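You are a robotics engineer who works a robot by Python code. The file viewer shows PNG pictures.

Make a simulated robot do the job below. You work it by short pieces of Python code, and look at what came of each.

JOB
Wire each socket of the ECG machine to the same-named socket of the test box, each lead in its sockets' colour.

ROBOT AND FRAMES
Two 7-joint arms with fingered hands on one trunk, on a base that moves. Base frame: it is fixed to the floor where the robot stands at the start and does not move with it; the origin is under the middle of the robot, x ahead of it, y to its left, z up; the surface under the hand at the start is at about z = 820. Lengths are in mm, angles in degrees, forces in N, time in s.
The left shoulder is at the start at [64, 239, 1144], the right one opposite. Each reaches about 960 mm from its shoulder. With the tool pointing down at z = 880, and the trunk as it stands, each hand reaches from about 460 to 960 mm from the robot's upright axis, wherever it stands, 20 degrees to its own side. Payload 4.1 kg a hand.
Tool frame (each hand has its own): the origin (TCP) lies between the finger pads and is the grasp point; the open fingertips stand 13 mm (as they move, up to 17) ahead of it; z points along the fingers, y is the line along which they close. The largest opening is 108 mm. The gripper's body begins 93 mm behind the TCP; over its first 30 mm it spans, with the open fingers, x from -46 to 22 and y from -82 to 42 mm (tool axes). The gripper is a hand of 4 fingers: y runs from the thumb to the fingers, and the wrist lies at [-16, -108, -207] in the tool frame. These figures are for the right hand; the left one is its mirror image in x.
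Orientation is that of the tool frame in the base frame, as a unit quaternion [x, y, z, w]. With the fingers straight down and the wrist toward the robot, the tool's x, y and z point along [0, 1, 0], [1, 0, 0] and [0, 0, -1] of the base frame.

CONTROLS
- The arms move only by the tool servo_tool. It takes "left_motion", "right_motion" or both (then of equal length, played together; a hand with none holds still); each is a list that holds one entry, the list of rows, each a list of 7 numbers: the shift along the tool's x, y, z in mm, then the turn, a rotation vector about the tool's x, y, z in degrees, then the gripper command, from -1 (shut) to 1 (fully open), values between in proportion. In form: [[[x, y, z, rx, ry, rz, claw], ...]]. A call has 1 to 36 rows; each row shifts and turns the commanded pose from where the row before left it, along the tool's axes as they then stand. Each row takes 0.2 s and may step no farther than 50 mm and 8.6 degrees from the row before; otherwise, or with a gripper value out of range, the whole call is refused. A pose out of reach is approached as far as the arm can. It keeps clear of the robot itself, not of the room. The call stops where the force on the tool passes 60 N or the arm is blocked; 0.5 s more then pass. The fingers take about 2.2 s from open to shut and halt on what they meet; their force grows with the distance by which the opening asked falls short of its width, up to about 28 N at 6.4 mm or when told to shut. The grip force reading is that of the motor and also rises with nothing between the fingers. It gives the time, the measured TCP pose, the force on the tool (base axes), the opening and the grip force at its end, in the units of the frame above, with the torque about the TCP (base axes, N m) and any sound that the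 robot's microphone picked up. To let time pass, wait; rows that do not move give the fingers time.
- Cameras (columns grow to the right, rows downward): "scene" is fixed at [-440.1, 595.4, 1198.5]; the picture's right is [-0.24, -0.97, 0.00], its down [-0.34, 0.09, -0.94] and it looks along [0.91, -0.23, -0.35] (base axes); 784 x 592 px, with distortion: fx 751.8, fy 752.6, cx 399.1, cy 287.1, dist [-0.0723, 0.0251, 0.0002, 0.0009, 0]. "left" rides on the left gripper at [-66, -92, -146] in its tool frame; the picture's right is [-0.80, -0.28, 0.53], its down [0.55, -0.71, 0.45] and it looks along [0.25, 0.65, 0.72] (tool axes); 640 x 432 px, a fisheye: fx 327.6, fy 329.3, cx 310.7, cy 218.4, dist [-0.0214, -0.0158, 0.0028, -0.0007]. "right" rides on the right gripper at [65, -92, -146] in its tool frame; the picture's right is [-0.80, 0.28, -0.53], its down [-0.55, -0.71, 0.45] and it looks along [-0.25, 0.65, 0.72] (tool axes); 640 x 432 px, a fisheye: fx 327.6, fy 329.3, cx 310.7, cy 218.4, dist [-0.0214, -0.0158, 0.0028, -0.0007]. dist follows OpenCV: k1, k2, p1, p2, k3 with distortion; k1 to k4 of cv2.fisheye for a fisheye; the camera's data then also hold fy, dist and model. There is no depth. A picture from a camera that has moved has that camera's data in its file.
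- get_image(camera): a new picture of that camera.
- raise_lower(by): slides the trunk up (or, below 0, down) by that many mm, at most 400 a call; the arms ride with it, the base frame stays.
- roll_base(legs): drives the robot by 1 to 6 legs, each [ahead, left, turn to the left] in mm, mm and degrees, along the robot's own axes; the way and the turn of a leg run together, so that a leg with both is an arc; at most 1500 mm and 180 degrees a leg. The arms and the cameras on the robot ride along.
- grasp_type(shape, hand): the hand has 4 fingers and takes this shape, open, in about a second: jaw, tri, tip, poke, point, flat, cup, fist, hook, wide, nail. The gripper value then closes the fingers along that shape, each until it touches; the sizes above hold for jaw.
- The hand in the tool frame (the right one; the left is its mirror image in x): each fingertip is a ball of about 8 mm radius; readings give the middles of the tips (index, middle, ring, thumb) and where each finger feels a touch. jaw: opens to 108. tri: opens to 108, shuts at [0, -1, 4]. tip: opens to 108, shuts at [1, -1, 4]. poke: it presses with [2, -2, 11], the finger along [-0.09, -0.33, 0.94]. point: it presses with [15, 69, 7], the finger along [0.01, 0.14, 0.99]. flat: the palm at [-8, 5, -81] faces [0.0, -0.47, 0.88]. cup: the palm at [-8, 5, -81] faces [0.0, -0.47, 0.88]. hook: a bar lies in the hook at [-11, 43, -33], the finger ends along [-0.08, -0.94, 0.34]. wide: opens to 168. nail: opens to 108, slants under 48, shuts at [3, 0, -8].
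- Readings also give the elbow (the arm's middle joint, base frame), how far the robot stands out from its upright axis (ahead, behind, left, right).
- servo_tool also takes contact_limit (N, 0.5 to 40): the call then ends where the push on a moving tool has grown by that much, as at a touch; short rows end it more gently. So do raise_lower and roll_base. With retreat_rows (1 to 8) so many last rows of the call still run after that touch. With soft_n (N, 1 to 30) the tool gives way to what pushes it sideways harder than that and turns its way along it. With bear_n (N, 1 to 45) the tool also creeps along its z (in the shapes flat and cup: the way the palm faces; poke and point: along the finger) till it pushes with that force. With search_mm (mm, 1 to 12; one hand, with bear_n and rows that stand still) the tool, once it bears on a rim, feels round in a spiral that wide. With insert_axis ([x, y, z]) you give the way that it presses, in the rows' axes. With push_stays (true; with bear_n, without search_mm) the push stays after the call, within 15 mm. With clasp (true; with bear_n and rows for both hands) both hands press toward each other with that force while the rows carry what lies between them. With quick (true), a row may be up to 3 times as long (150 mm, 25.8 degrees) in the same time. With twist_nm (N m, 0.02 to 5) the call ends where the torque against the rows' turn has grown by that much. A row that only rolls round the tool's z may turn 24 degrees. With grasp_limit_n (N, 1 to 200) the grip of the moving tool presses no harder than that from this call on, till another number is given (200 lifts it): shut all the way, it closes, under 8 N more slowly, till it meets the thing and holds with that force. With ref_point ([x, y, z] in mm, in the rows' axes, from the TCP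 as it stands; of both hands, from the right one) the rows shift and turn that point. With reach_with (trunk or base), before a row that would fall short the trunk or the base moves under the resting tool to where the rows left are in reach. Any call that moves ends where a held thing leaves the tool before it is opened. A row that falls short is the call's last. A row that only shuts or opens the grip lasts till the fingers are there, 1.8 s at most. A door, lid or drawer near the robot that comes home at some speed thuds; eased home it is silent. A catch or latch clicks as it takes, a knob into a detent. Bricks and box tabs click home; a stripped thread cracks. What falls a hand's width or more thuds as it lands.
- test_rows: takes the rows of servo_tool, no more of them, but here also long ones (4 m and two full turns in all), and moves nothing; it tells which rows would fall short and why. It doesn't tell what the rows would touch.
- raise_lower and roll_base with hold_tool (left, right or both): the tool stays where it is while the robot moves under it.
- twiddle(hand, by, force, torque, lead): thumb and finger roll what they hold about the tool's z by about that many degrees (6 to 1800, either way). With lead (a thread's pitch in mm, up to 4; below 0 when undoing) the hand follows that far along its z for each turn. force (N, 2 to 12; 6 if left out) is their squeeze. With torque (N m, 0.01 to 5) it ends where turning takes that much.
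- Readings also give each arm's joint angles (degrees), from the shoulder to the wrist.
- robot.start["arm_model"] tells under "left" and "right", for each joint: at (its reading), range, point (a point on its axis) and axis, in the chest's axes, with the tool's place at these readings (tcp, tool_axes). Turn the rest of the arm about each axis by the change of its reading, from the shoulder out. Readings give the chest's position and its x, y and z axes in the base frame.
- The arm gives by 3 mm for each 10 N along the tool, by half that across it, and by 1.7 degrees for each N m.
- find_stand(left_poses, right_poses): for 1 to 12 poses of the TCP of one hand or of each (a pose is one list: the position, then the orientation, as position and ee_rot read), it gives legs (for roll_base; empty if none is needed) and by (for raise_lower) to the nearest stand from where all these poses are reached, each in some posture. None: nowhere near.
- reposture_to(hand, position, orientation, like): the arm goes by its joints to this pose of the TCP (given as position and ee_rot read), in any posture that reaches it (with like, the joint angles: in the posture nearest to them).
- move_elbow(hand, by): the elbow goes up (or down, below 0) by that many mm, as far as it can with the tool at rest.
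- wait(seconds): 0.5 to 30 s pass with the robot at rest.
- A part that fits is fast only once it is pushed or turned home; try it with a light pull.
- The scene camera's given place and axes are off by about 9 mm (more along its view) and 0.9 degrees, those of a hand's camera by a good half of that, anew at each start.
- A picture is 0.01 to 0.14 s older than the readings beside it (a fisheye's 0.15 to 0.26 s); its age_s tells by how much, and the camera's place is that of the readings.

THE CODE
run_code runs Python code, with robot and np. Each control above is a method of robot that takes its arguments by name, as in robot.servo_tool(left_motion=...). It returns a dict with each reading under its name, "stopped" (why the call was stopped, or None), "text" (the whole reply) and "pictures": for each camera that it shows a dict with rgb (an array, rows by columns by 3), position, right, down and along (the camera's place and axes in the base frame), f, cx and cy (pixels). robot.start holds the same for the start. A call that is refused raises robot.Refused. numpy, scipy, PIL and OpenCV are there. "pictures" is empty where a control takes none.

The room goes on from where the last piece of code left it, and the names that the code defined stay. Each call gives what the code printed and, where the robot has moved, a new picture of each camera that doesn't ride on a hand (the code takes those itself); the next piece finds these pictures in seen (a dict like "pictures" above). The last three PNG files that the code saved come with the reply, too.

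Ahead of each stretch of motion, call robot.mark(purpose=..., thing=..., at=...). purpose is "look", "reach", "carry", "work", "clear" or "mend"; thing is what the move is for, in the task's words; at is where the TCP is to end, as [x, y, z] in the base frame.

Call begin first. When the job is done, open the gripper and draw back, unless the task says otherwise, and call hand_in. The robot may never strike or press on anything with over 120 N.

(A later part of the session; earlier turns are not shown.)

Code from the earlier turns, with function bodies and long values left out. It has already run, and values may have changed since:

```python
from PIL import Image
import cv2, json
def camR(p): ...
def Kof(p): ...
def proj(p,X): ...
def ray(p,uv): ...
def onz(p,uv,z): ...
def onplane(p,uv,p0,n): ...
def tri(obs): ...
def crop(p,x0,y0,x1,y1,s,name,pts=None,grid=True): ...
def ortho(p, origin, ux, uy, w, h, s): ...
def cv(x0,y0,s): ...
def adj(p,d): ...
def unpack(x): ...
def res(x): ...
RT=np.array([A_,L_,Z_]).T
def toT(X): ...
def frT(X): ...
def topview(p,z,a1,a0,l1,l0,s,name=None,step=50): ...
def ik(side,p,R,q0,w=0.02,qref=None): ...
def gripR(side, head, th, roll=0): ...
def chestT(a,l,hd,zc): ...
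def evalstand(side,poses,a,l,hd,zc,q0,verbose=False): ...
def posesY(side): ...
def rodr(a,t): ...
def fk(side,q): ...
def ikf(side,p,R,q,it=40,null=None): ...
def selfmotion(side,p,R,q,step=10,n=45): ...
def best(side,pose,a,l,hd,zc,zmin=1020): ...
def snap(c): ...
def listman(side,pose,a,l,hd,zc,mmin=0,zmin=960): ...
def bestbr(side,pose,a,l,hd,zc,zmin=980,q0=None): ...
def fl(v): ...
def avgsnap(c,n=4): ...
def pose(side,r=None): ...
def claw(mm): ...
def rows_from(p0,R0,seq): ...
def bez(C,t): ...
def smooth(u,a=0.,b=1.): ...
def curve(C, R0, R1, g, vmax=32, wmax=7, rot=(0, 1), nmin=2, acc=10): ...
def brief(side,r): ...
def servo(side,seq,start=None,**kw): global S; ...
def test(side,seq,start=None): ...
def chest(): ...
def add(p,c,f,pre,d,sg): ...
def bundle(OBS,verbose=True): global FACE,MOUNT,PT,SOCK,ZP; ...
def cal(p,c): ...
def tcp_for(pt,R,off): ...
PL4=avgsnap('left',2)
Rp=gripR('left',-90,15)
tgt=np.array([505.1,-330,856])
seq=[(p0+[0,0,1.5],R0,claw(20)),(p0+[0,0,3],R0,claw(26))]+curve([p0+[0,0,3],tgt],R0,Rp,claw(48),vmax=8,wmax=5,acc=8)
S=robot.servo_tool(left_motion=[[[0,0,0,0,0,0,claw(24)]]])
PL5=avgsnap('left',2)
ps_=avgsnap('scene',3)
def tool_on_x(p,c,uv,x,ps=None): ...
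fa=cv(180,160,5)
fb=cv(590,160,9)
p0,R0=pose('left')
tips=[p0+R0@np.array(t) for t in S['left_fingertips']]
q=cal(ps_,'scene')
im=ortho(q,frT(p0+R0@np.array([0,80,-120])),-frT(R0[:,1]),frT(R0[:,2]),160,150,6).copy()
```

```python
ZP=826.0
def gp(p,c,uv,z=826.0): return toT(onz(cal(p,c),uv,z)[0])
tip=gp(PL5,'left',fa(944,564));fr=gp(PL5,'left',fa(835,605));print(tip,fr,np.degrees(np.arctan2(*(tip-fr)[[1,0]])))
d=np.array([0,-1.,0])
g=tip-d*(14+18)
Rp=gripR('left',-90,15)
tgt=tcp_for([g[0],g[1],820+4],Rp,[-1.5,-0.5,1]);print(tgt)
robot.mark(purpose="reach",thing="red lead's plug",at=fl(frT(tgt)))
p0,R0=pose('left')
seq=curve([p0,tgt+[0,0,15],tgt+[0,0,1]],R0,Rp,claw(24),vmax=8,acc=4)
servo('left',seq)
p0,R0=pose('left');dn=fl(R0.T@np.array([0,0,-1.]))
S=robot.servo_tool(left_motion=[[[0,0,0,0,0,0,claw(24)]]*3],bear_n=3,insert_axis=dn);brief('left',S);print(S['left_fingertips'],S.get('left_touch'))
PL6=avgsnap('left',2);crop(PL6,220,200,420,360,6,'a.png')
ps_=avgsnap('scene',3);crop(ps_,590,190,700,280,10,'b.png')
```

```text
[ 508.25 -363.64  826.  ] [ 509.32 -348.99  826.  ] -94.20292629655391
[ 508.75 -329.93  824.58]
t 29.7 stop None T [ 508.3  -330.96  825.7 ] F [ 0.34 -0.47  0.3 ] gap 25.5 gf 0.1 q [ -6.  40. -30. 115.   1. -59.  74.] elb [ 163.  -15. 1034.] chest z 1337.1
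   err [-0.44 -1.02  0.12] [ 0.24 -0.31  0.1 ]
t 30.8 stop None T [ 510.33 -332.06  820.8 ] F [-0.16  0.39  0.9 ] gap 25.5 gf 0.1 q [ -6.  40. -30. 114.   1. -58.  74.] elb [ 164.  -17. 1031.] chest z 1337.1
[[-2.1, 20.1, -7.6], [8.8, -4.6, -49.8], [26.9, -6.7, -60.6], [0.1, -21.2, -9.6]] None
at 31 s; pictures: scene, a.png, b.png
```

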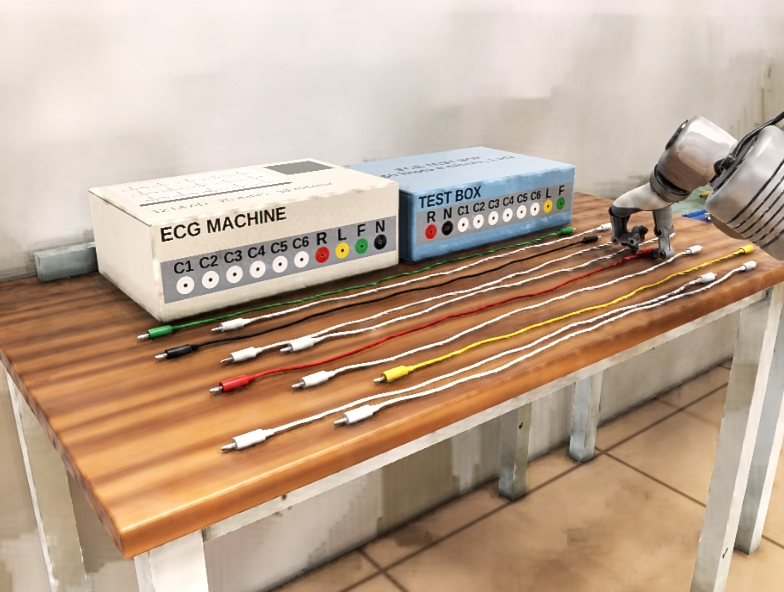

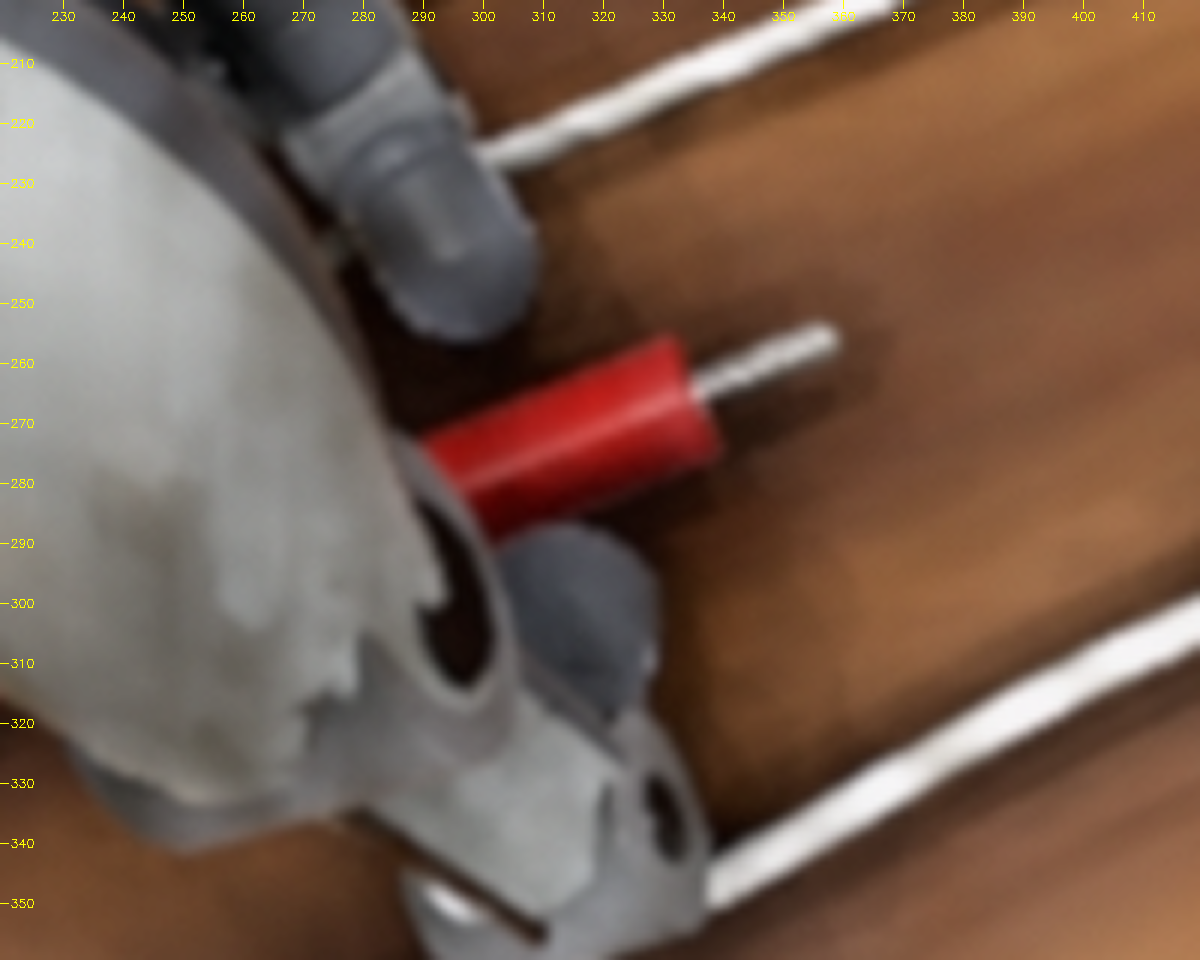

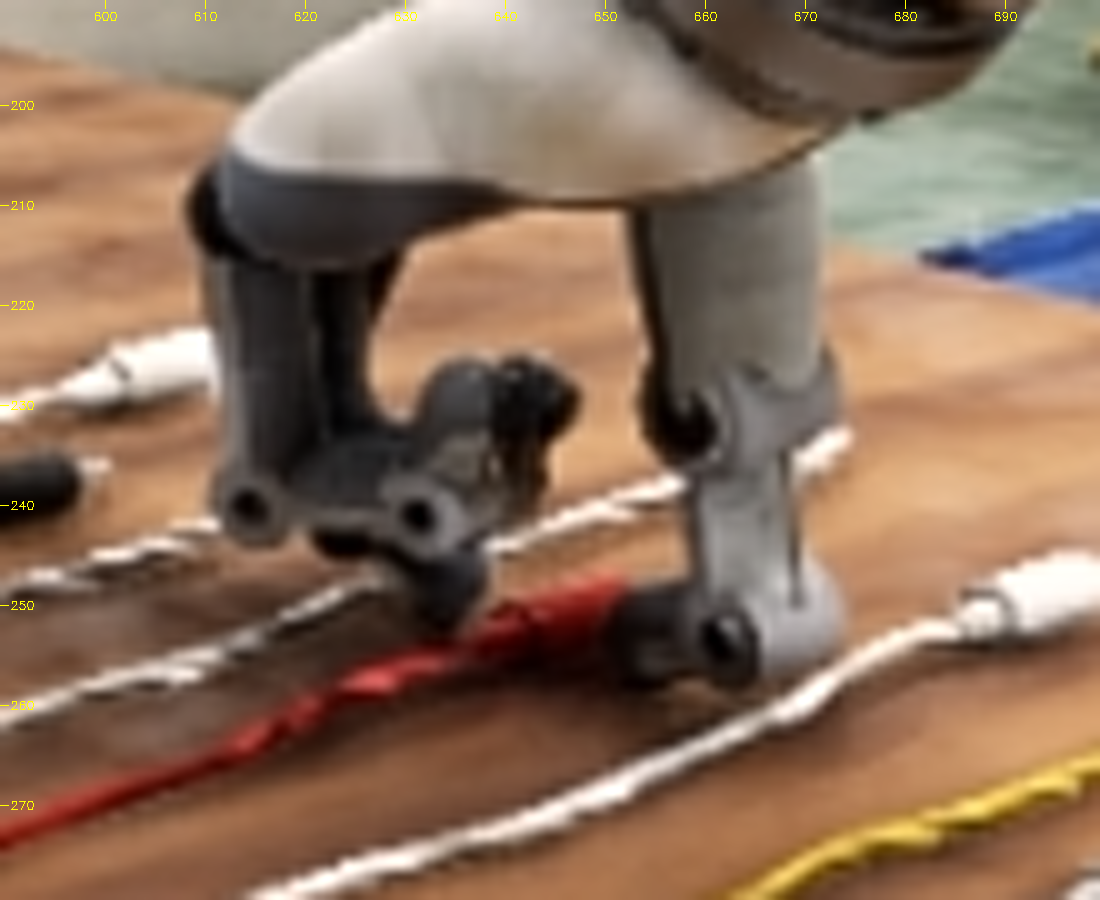

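```python
p0,R0=pose('left');dn=fl(R0.T@np.array([0,0,-1.]))
S=robot.servo_tool(left_motion=[[[0,0,0,0,0,0,claw(24)]]*3+[[0,0,0,0,0,0,-1.]]],bear_n=3,insert_axis=dn,grasp_limit_n=5);brief('left',S);print(S['left_fingertips'],S.get('left_touch'))
PL6=avgsnap('left',2);crop(PL6,220,200,420,360,6,'a.png')
ps_=avgsnap('scene',3);crop(ps_,590,190,700,280,10,'b.png')
```

```text
t 32.1 stop None T [ 508.82 -330.53  819.1 ] F [0.26 0.1  3.4 ] gap 13.9 gf 0.1 q [ -6.  40. -30. 114.   1. -58.  74.] elb [ 164.  -17. 1031.] chest z 1337.1
[[-1.8, 14.6, -8.0], [8.5, -4.5, -51.2], [26.9, -6.7, -60.6], [-1.0, -14.3, -8.6]] [[3.3, 9.6, 0.3], None, None, [3.8, -8.7, -1.0]]
at 32 s; pictures: scene, a.png, b.png
```

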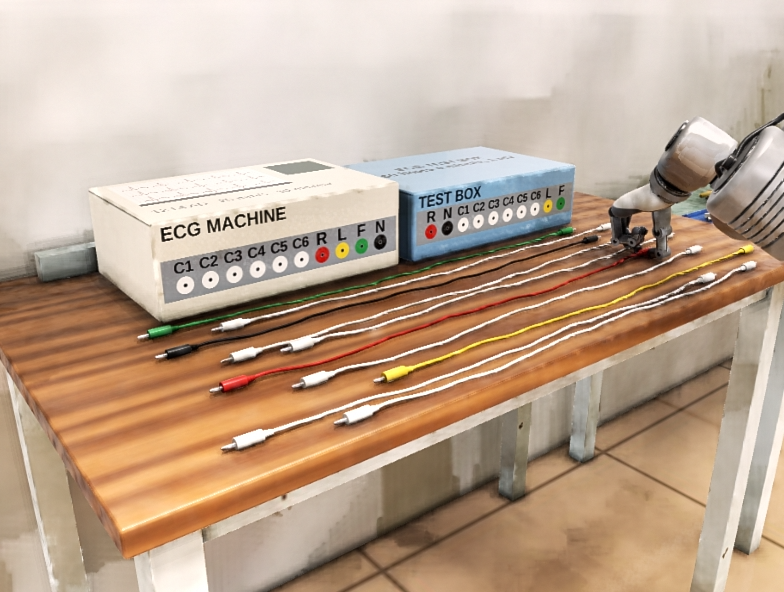

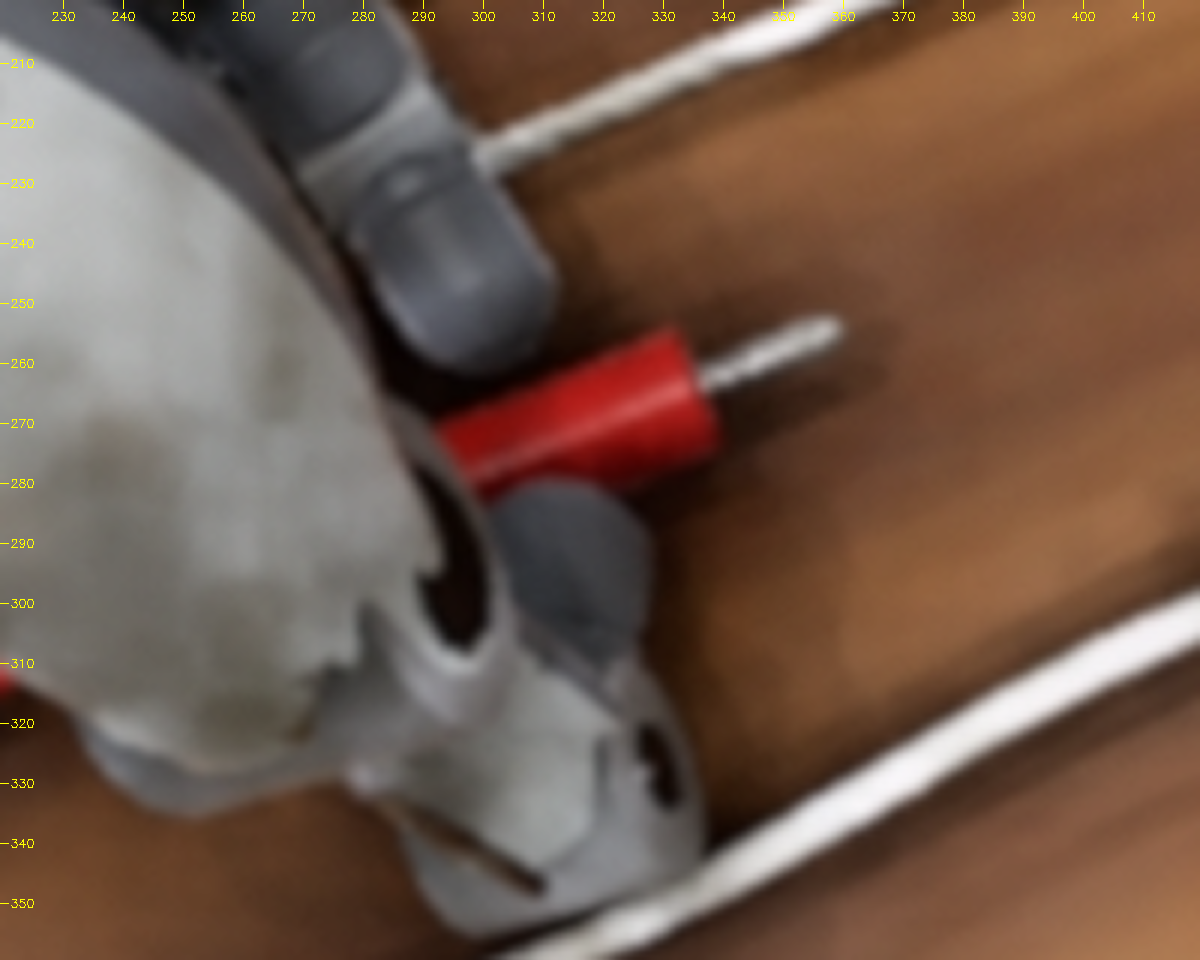

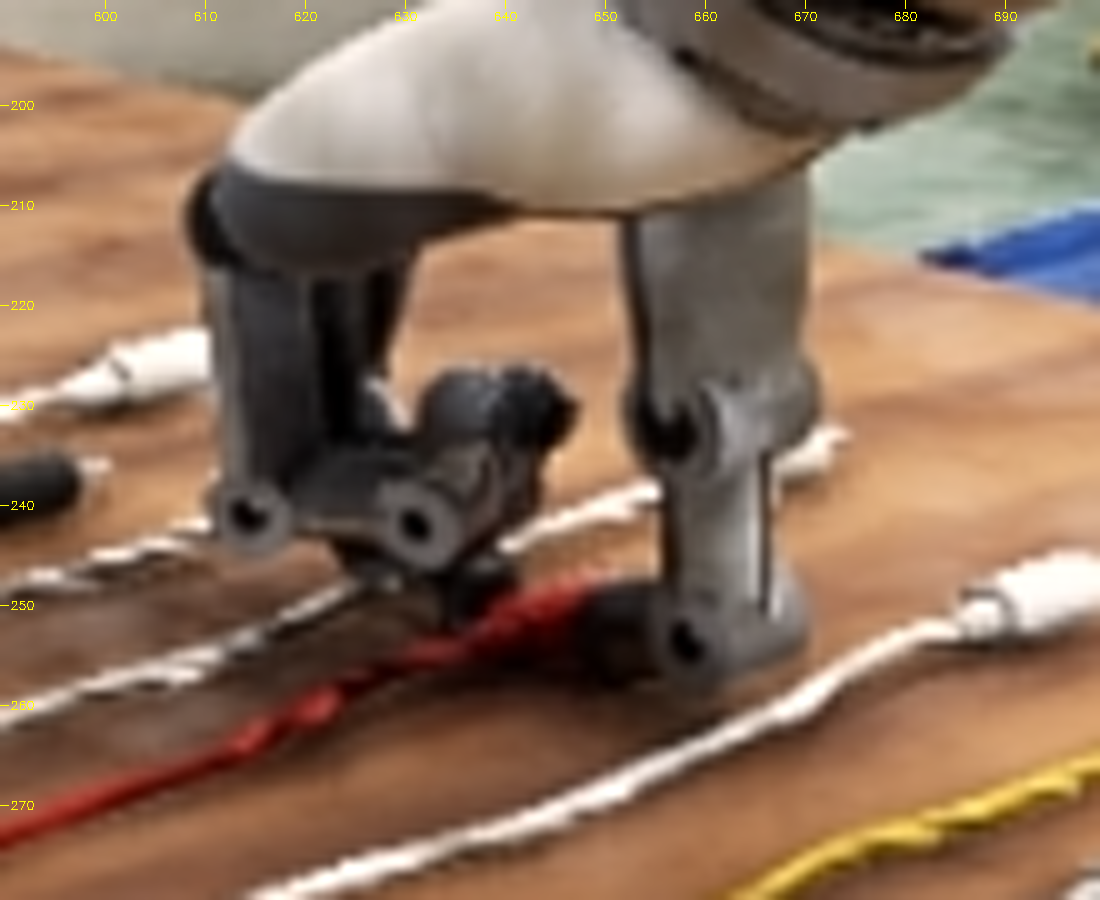

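```python
S=robot.servo_tool(left_motion=[[[0,0,0,0,0,0,-1.]]*4],grasp_limit_n=10);brief('left',S);print(S['left_fingertips'],S.get('left_touch'))
PL6=avgsnap('left',2);crop(PL6,220,200,420,360,6,'a.png')
ps_=avgsnap('scene',3);crop(ps_,590,190,700,280,10,'b.png')
```

```text
t 33.5 stop None T [ 508.5 -330.5  818.6] F [ 1.45 -0.42  2.3 ] gap 8.4 gf 8.1 q [ -6.  40. -30. 114.   1. -58.  74.] elb [ 165.  -15. 1031.] chest z 1337.1
[[-2.6, 11.0, -8.5], [8.3, -4.3, -61.8], [26.3, -6.0, -69.6], [-1.4, -11.7, -8.7]] [[-1.8, 6.0, -6.2], None, None, [-0.7, -5.0, -7.0]]
at 34 s; pictures: scene, a.png, b.png
```

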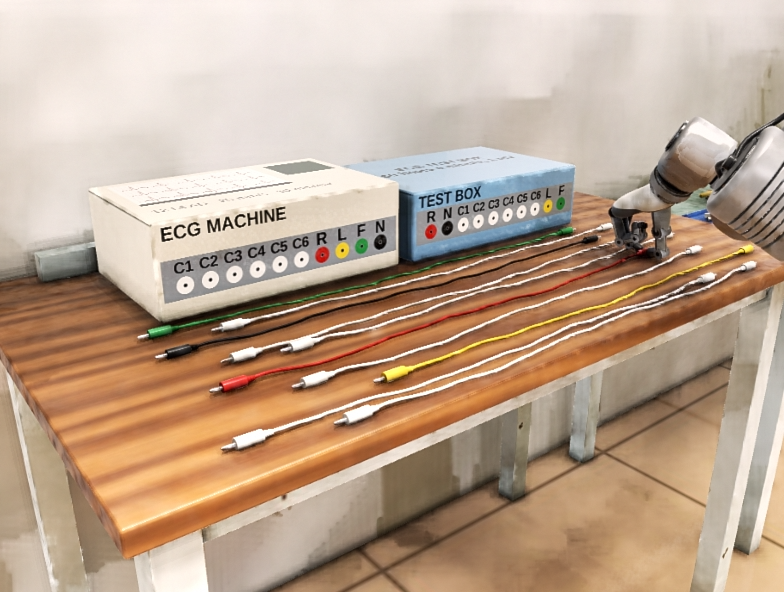

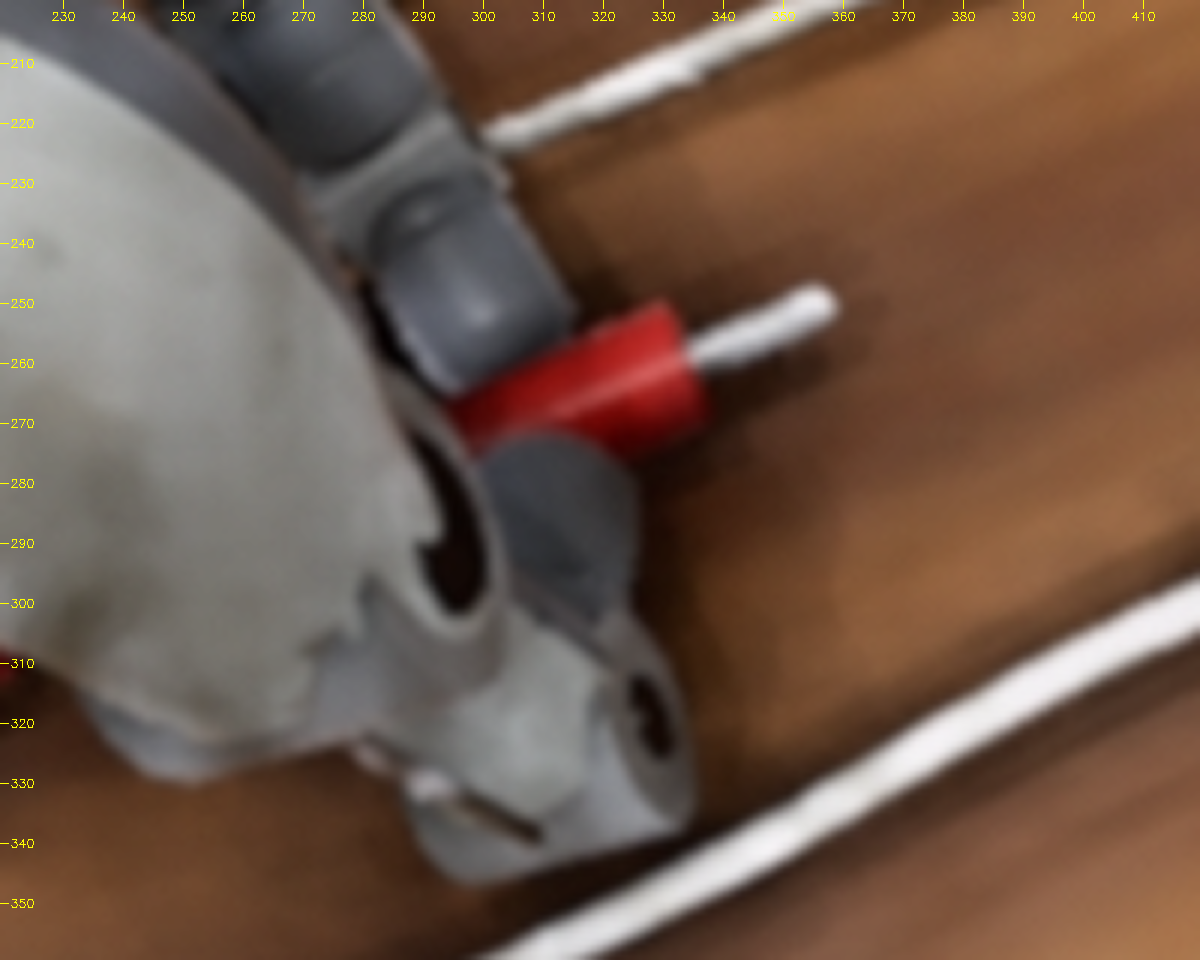

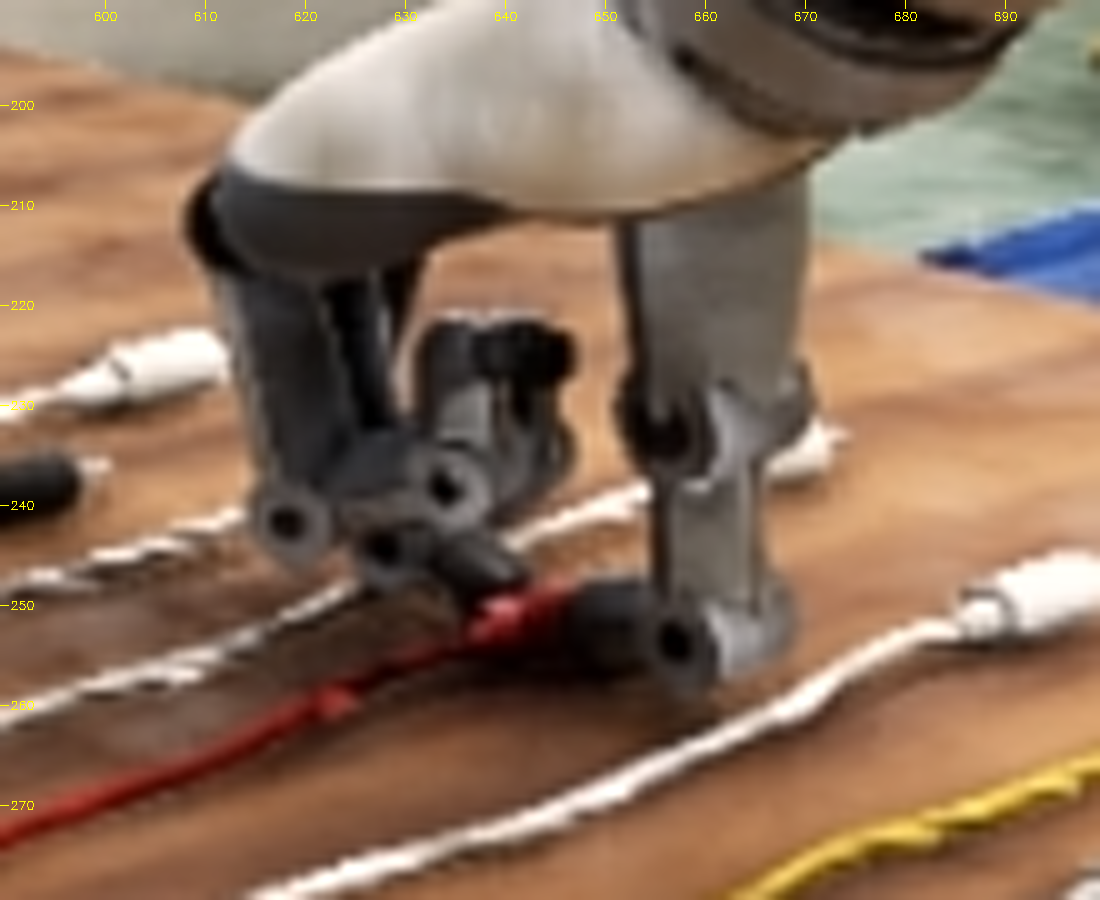

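```python
PICK=pose('left');PPICK=PL6
p0,R0=pose('left')
robot.mark(purpose="carry",thing="red lead's plug to socket R of the test box",at=fl(frT([660,-31,862])))
seq=[(p0,R0,-1.),(p0+[0,0,3],R0,-1.)]+[(p0+[0,0.3*h,h],R0,-1.) for h in (10,18,27,37,46,52)]
servo('left',seq,grasp_limit_n=20);print(S['left_fingertips'],S.get('left_touch'))
PL7=avgsnap('left',2);crop(PL7,220,200,420,360,6,'a.png')
ps_=avgsnap('scene',3);crop(ps_,580,160,700,280,9,'b.png')
```

```text
t 35.6 stop None T [ 508.8  -314.81  871.  ] F [-0.46  0.2  -0.7 ] gap 7.5 gf 9.2 q [ -7.  44. -26. 122.   6. -64.  73.] elb [ 172.    6. 1052.] chest z 1337.1
   err [0.29 0.09 0.4 ] [0. 0. 0.]
[[-2.6, 11.0, -8.5], [8.9, -2.3, -64.6], [27.0, -3.7, -71.3], [-2.5, -11.1, -9.1]] [[-1.7, 6.3, -6.6], None, None, [-0.9, -5.3, -7.0]]
at 36 s; pictures: scene, a.png, b.png
```

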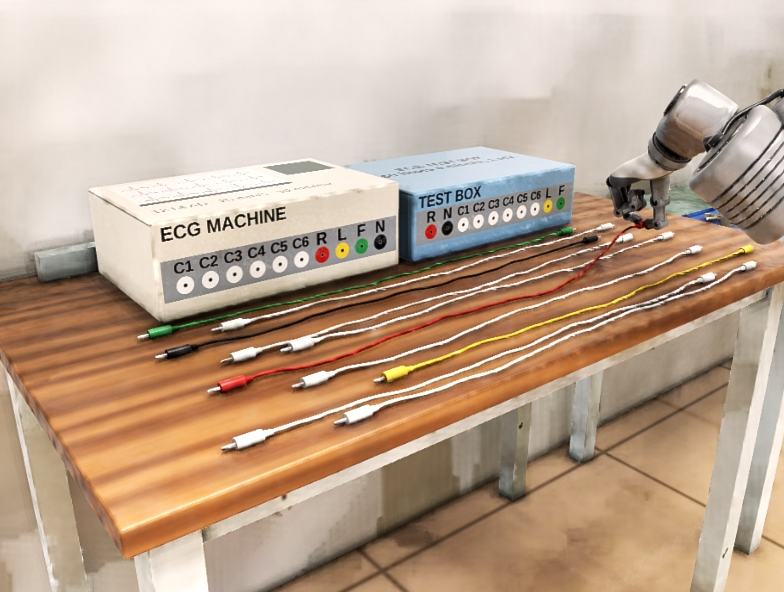

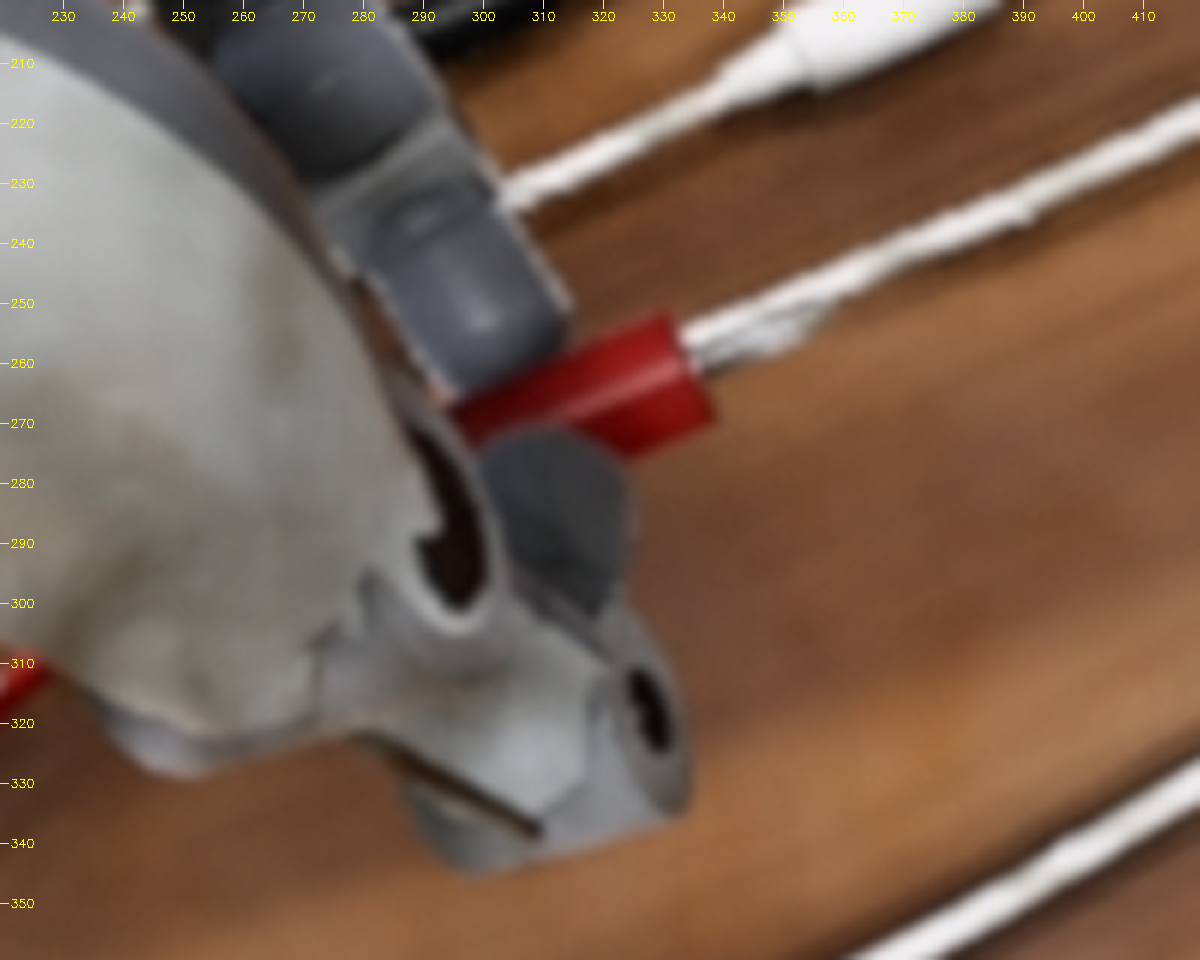

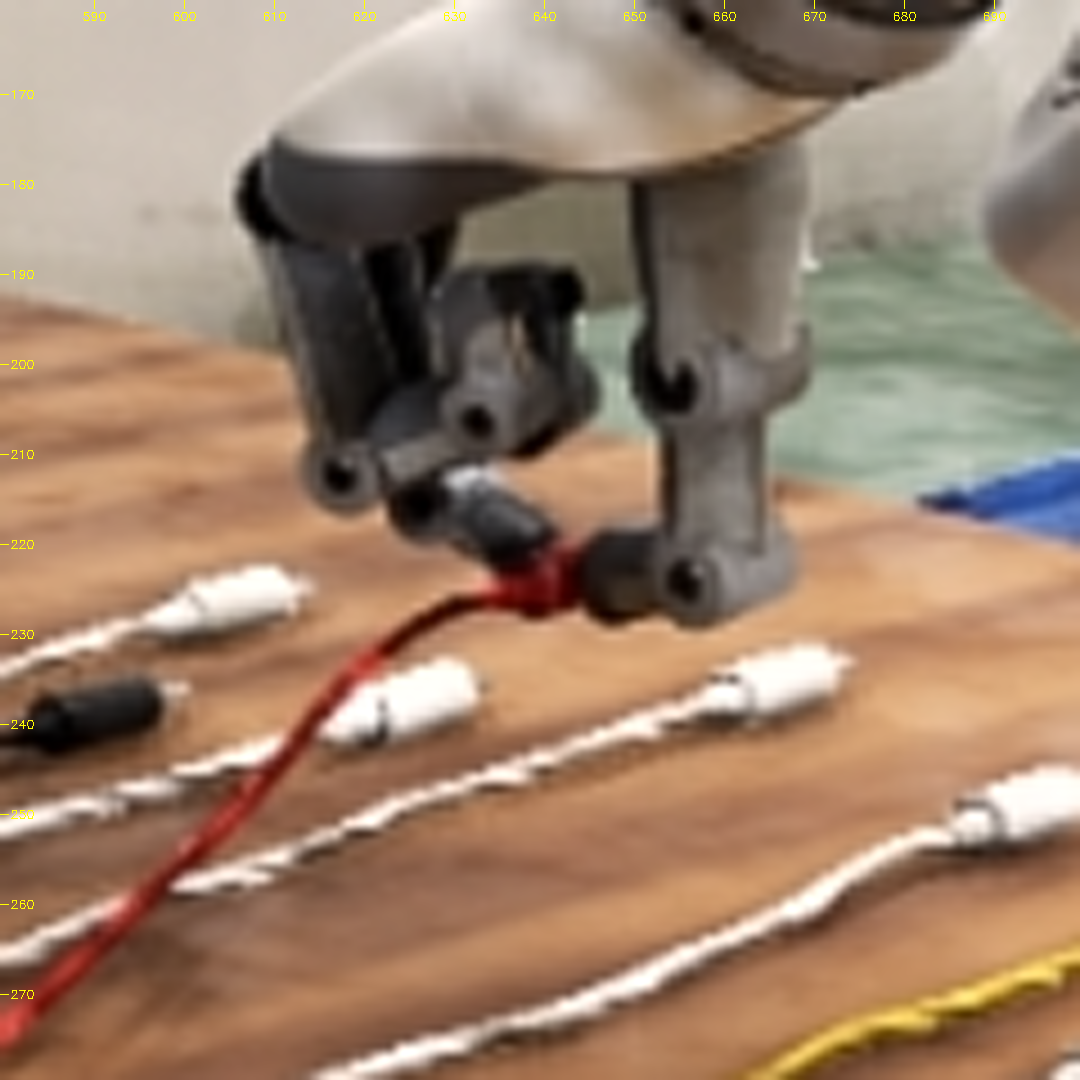

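```python
fc=cv(220,200,6)
tipw=gp(PPICK,'left',fc(838,299),825.3);frw=gp(PPICK,'left',fc(688,358),825.3)
tipT=PICK[1].T@(tipw-PICK[0]);frT_=PICK[1].T@(frw-PICK[0]);print(tipT,frT_,np.linalg.norm(tipT-frT_))
Ri=gripR('left',0,15)
so=PT['TR'];print(so)
tgt=tcp_for(so-[22,0,0],Ri,tipT)
p0,R0=pose('left')
seq=curve([p0,p0+[10,130,15],tgt+[-90,0,15],tgt],R0,Ri,-1.,vmax=30,wmax=6,rot=(0.0,0.85))
print(len(seq),tgt)
tx=test('left',seq);print(tx)
```

```text
[-33.69   3.41   1.87] [-19.51   4.38  -1.81] 14.680762962024266
[700.92 -30.57 868.03]
20 [645.9  -33.99 861.12]
every row is in reach
left fingertips at the last pose, as now bent (base frame): [[604.0, 237.0, 868.0], [585.0, 215.0, 919.0], [568.0, 205.0, 921.0], [611.0, 216.0, 869.0]]
at 36 s; pictures: scene
```

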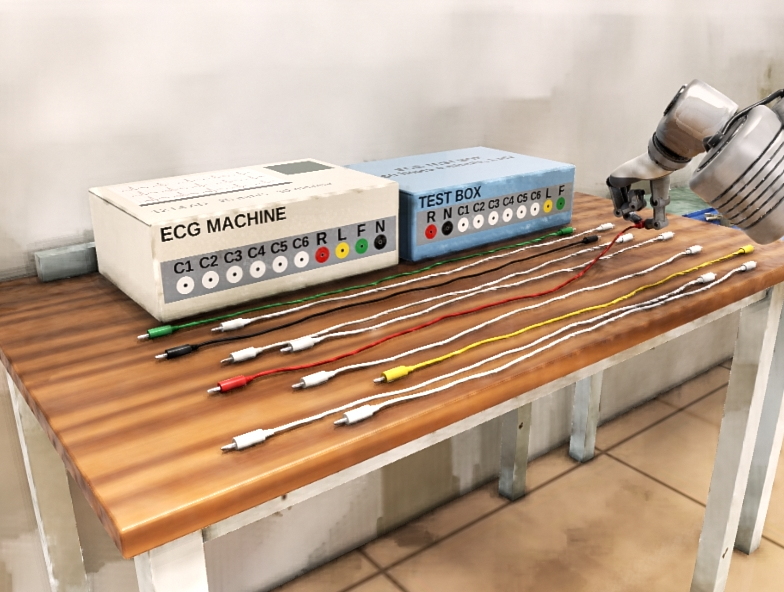

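```python
servo('left',seq);print(S['left_fingertips'],S.get('left_touch'))
PL8=avgsnap('left',2);crop(PL8,0,0,640,432,2,'c.png');crop(PL8,270,170,450,320,7,'a.png',pts=proj(cal(PL8,'left'),frT([PT['TR'],PT['TN']])))
SC8=avgsnap('scene',4);crop(SC8,395,165,515,265,10,'b.png')
```

```text
t 40.1 stop None T [647.61 -34.86 860.6 ] F [-0.74 -0.44  0.2 ] gap 5.9 gf 9.1 q [  8.  33.   1.  84.  -6. -94. 114.] elb [ 245.  -76. 1023.] chest z 1337.4
   err [ 1.72 -0.87 -0.52] [-0.33  0.28 -0.32]
[[-7.5, 8.9, -7.5], [8.9, -2.3, -64.6], [27.0, -3.7, -71.3], [-1.9, -9.9, -9.6]] [[-4.5, 5.6, -5.4], None, None, [-4.2, -5.1, -4.6]]
at 40 s; pictures: scene, c.png, a.png, b.png
```

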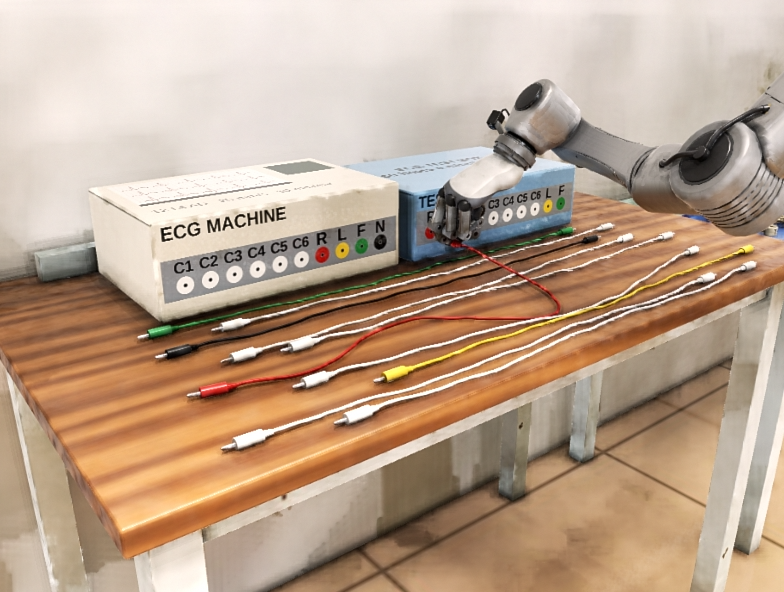

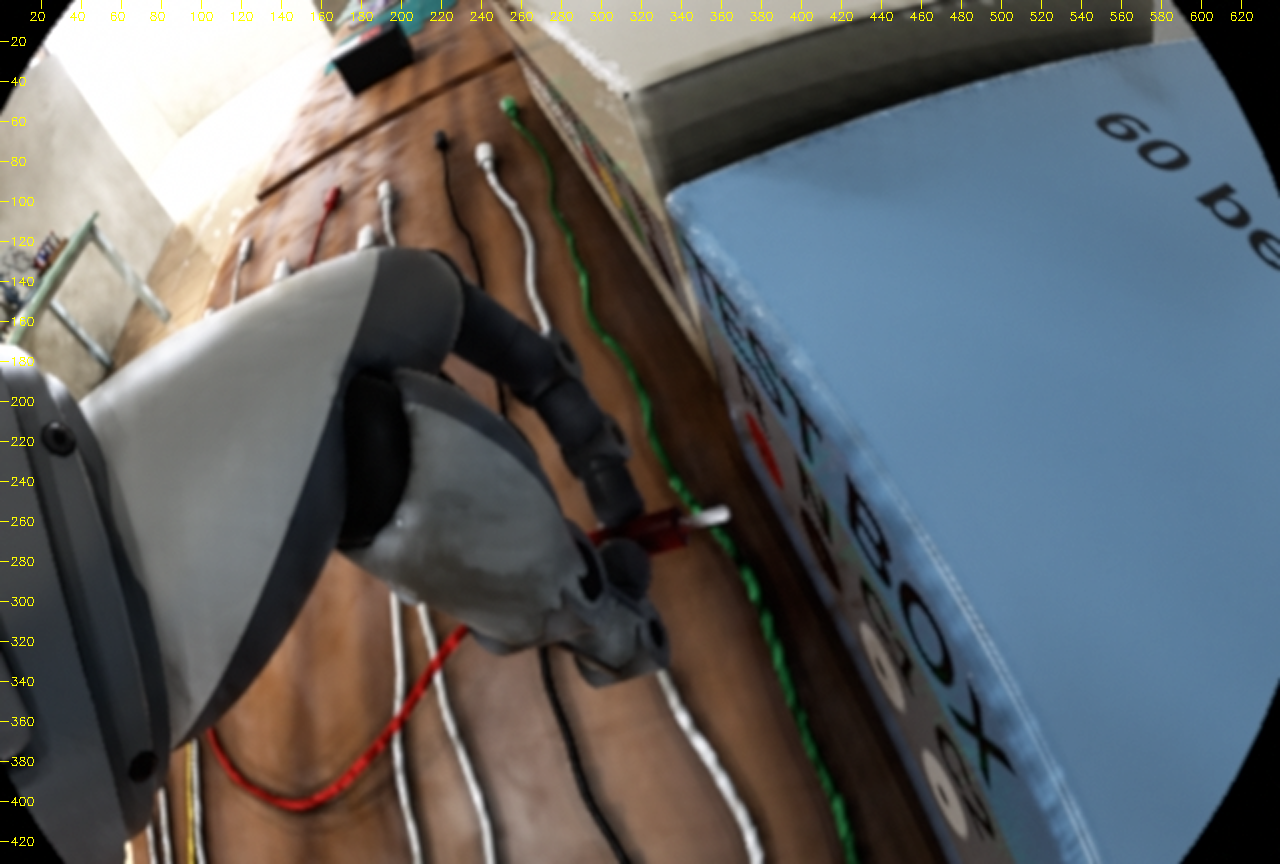

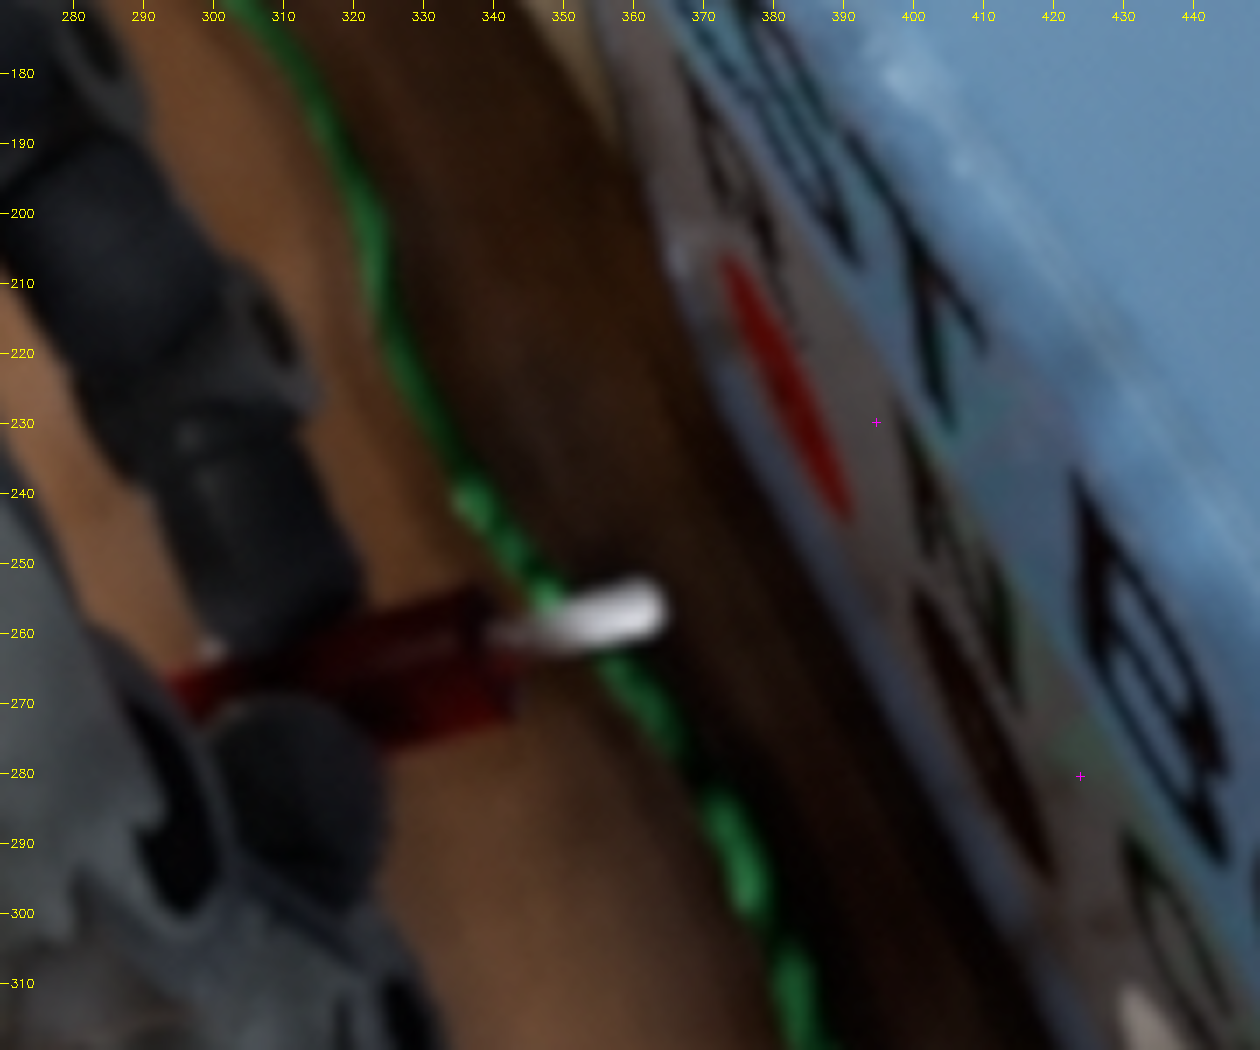

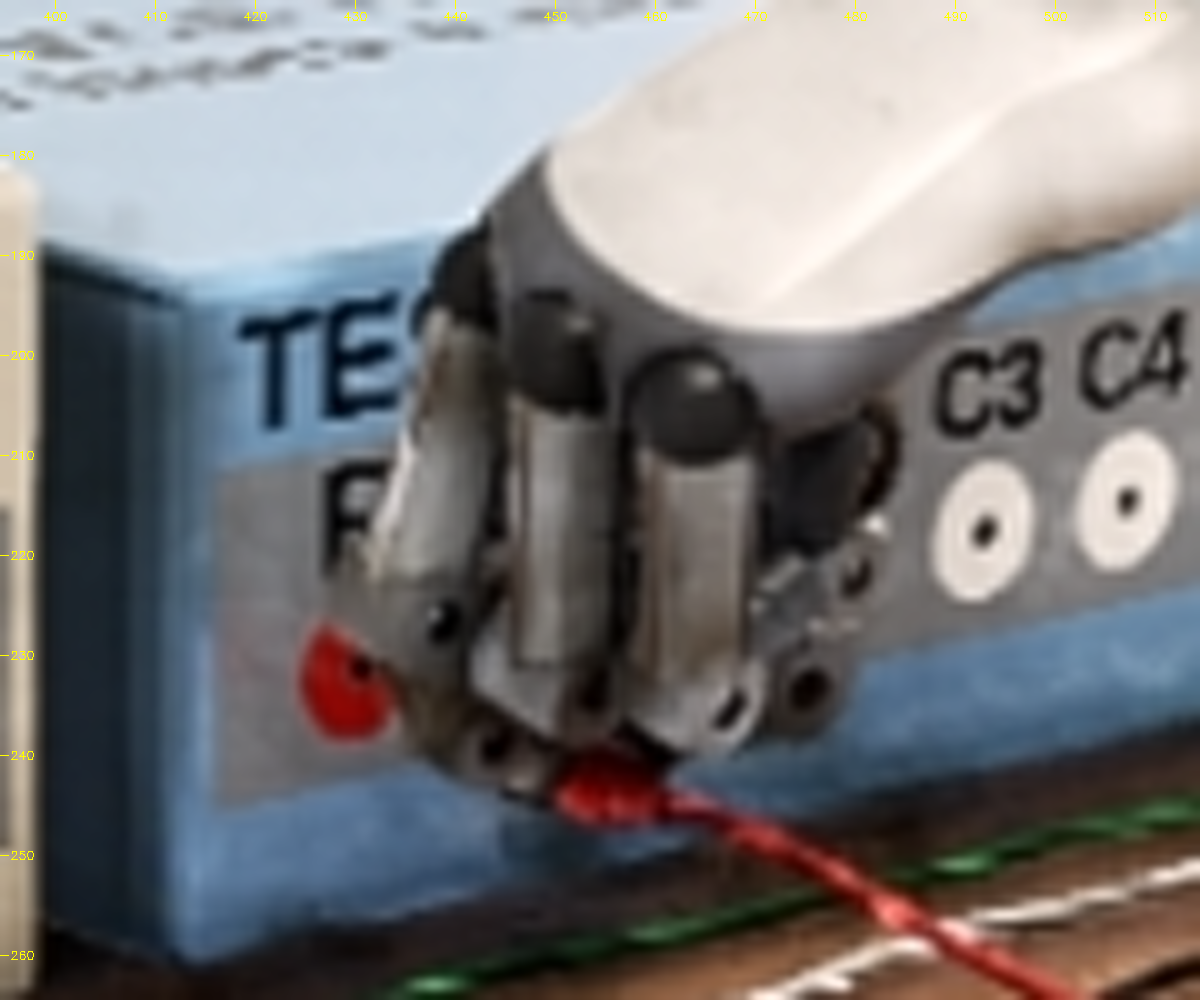

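```python
POSE8=pose('left')
crop(PL8,400,290,520,432,8,'a.png')
crop(PL8,100,30,360,170,5,'b.png')
print(PL8['position'],S['left_position'],S['left_ee_rot'],S['robot x, y, heading'],S['chest position'])
def camtool(p,ps): 
    return ps[1].T@(toT(p['position'])-ps[0]), ps[1].T@RT.T@camR(p)
print(camtool(PL8,POSE8));print(camtool(PPICK,PICK))
```

```text
[ 665.6  153.7 1020.1] [607.6, 226.8, 860.6] [-0.2, 0.971, 0.023, 0.126] [101.5, -418.3, 0.1] [104.2, -419.4, 1337.4]
(array([ -64.05,  -90.97, -147.55]), array([[-0.8 ,  0.55,  0.25],
       [-0.28, -0.71,  0.65],
       [ 0.53,  0.45,  0.72]]))
(array([ -65.74,  -92.01, -148.9 ]), array([[-0.8 ,  0.55,  0.25],
       [-0.28, -0.71,  0.65],
       [ 0.53,  0.45,  0.72]]))
at 40 s; pictures: a.png, b.png
```

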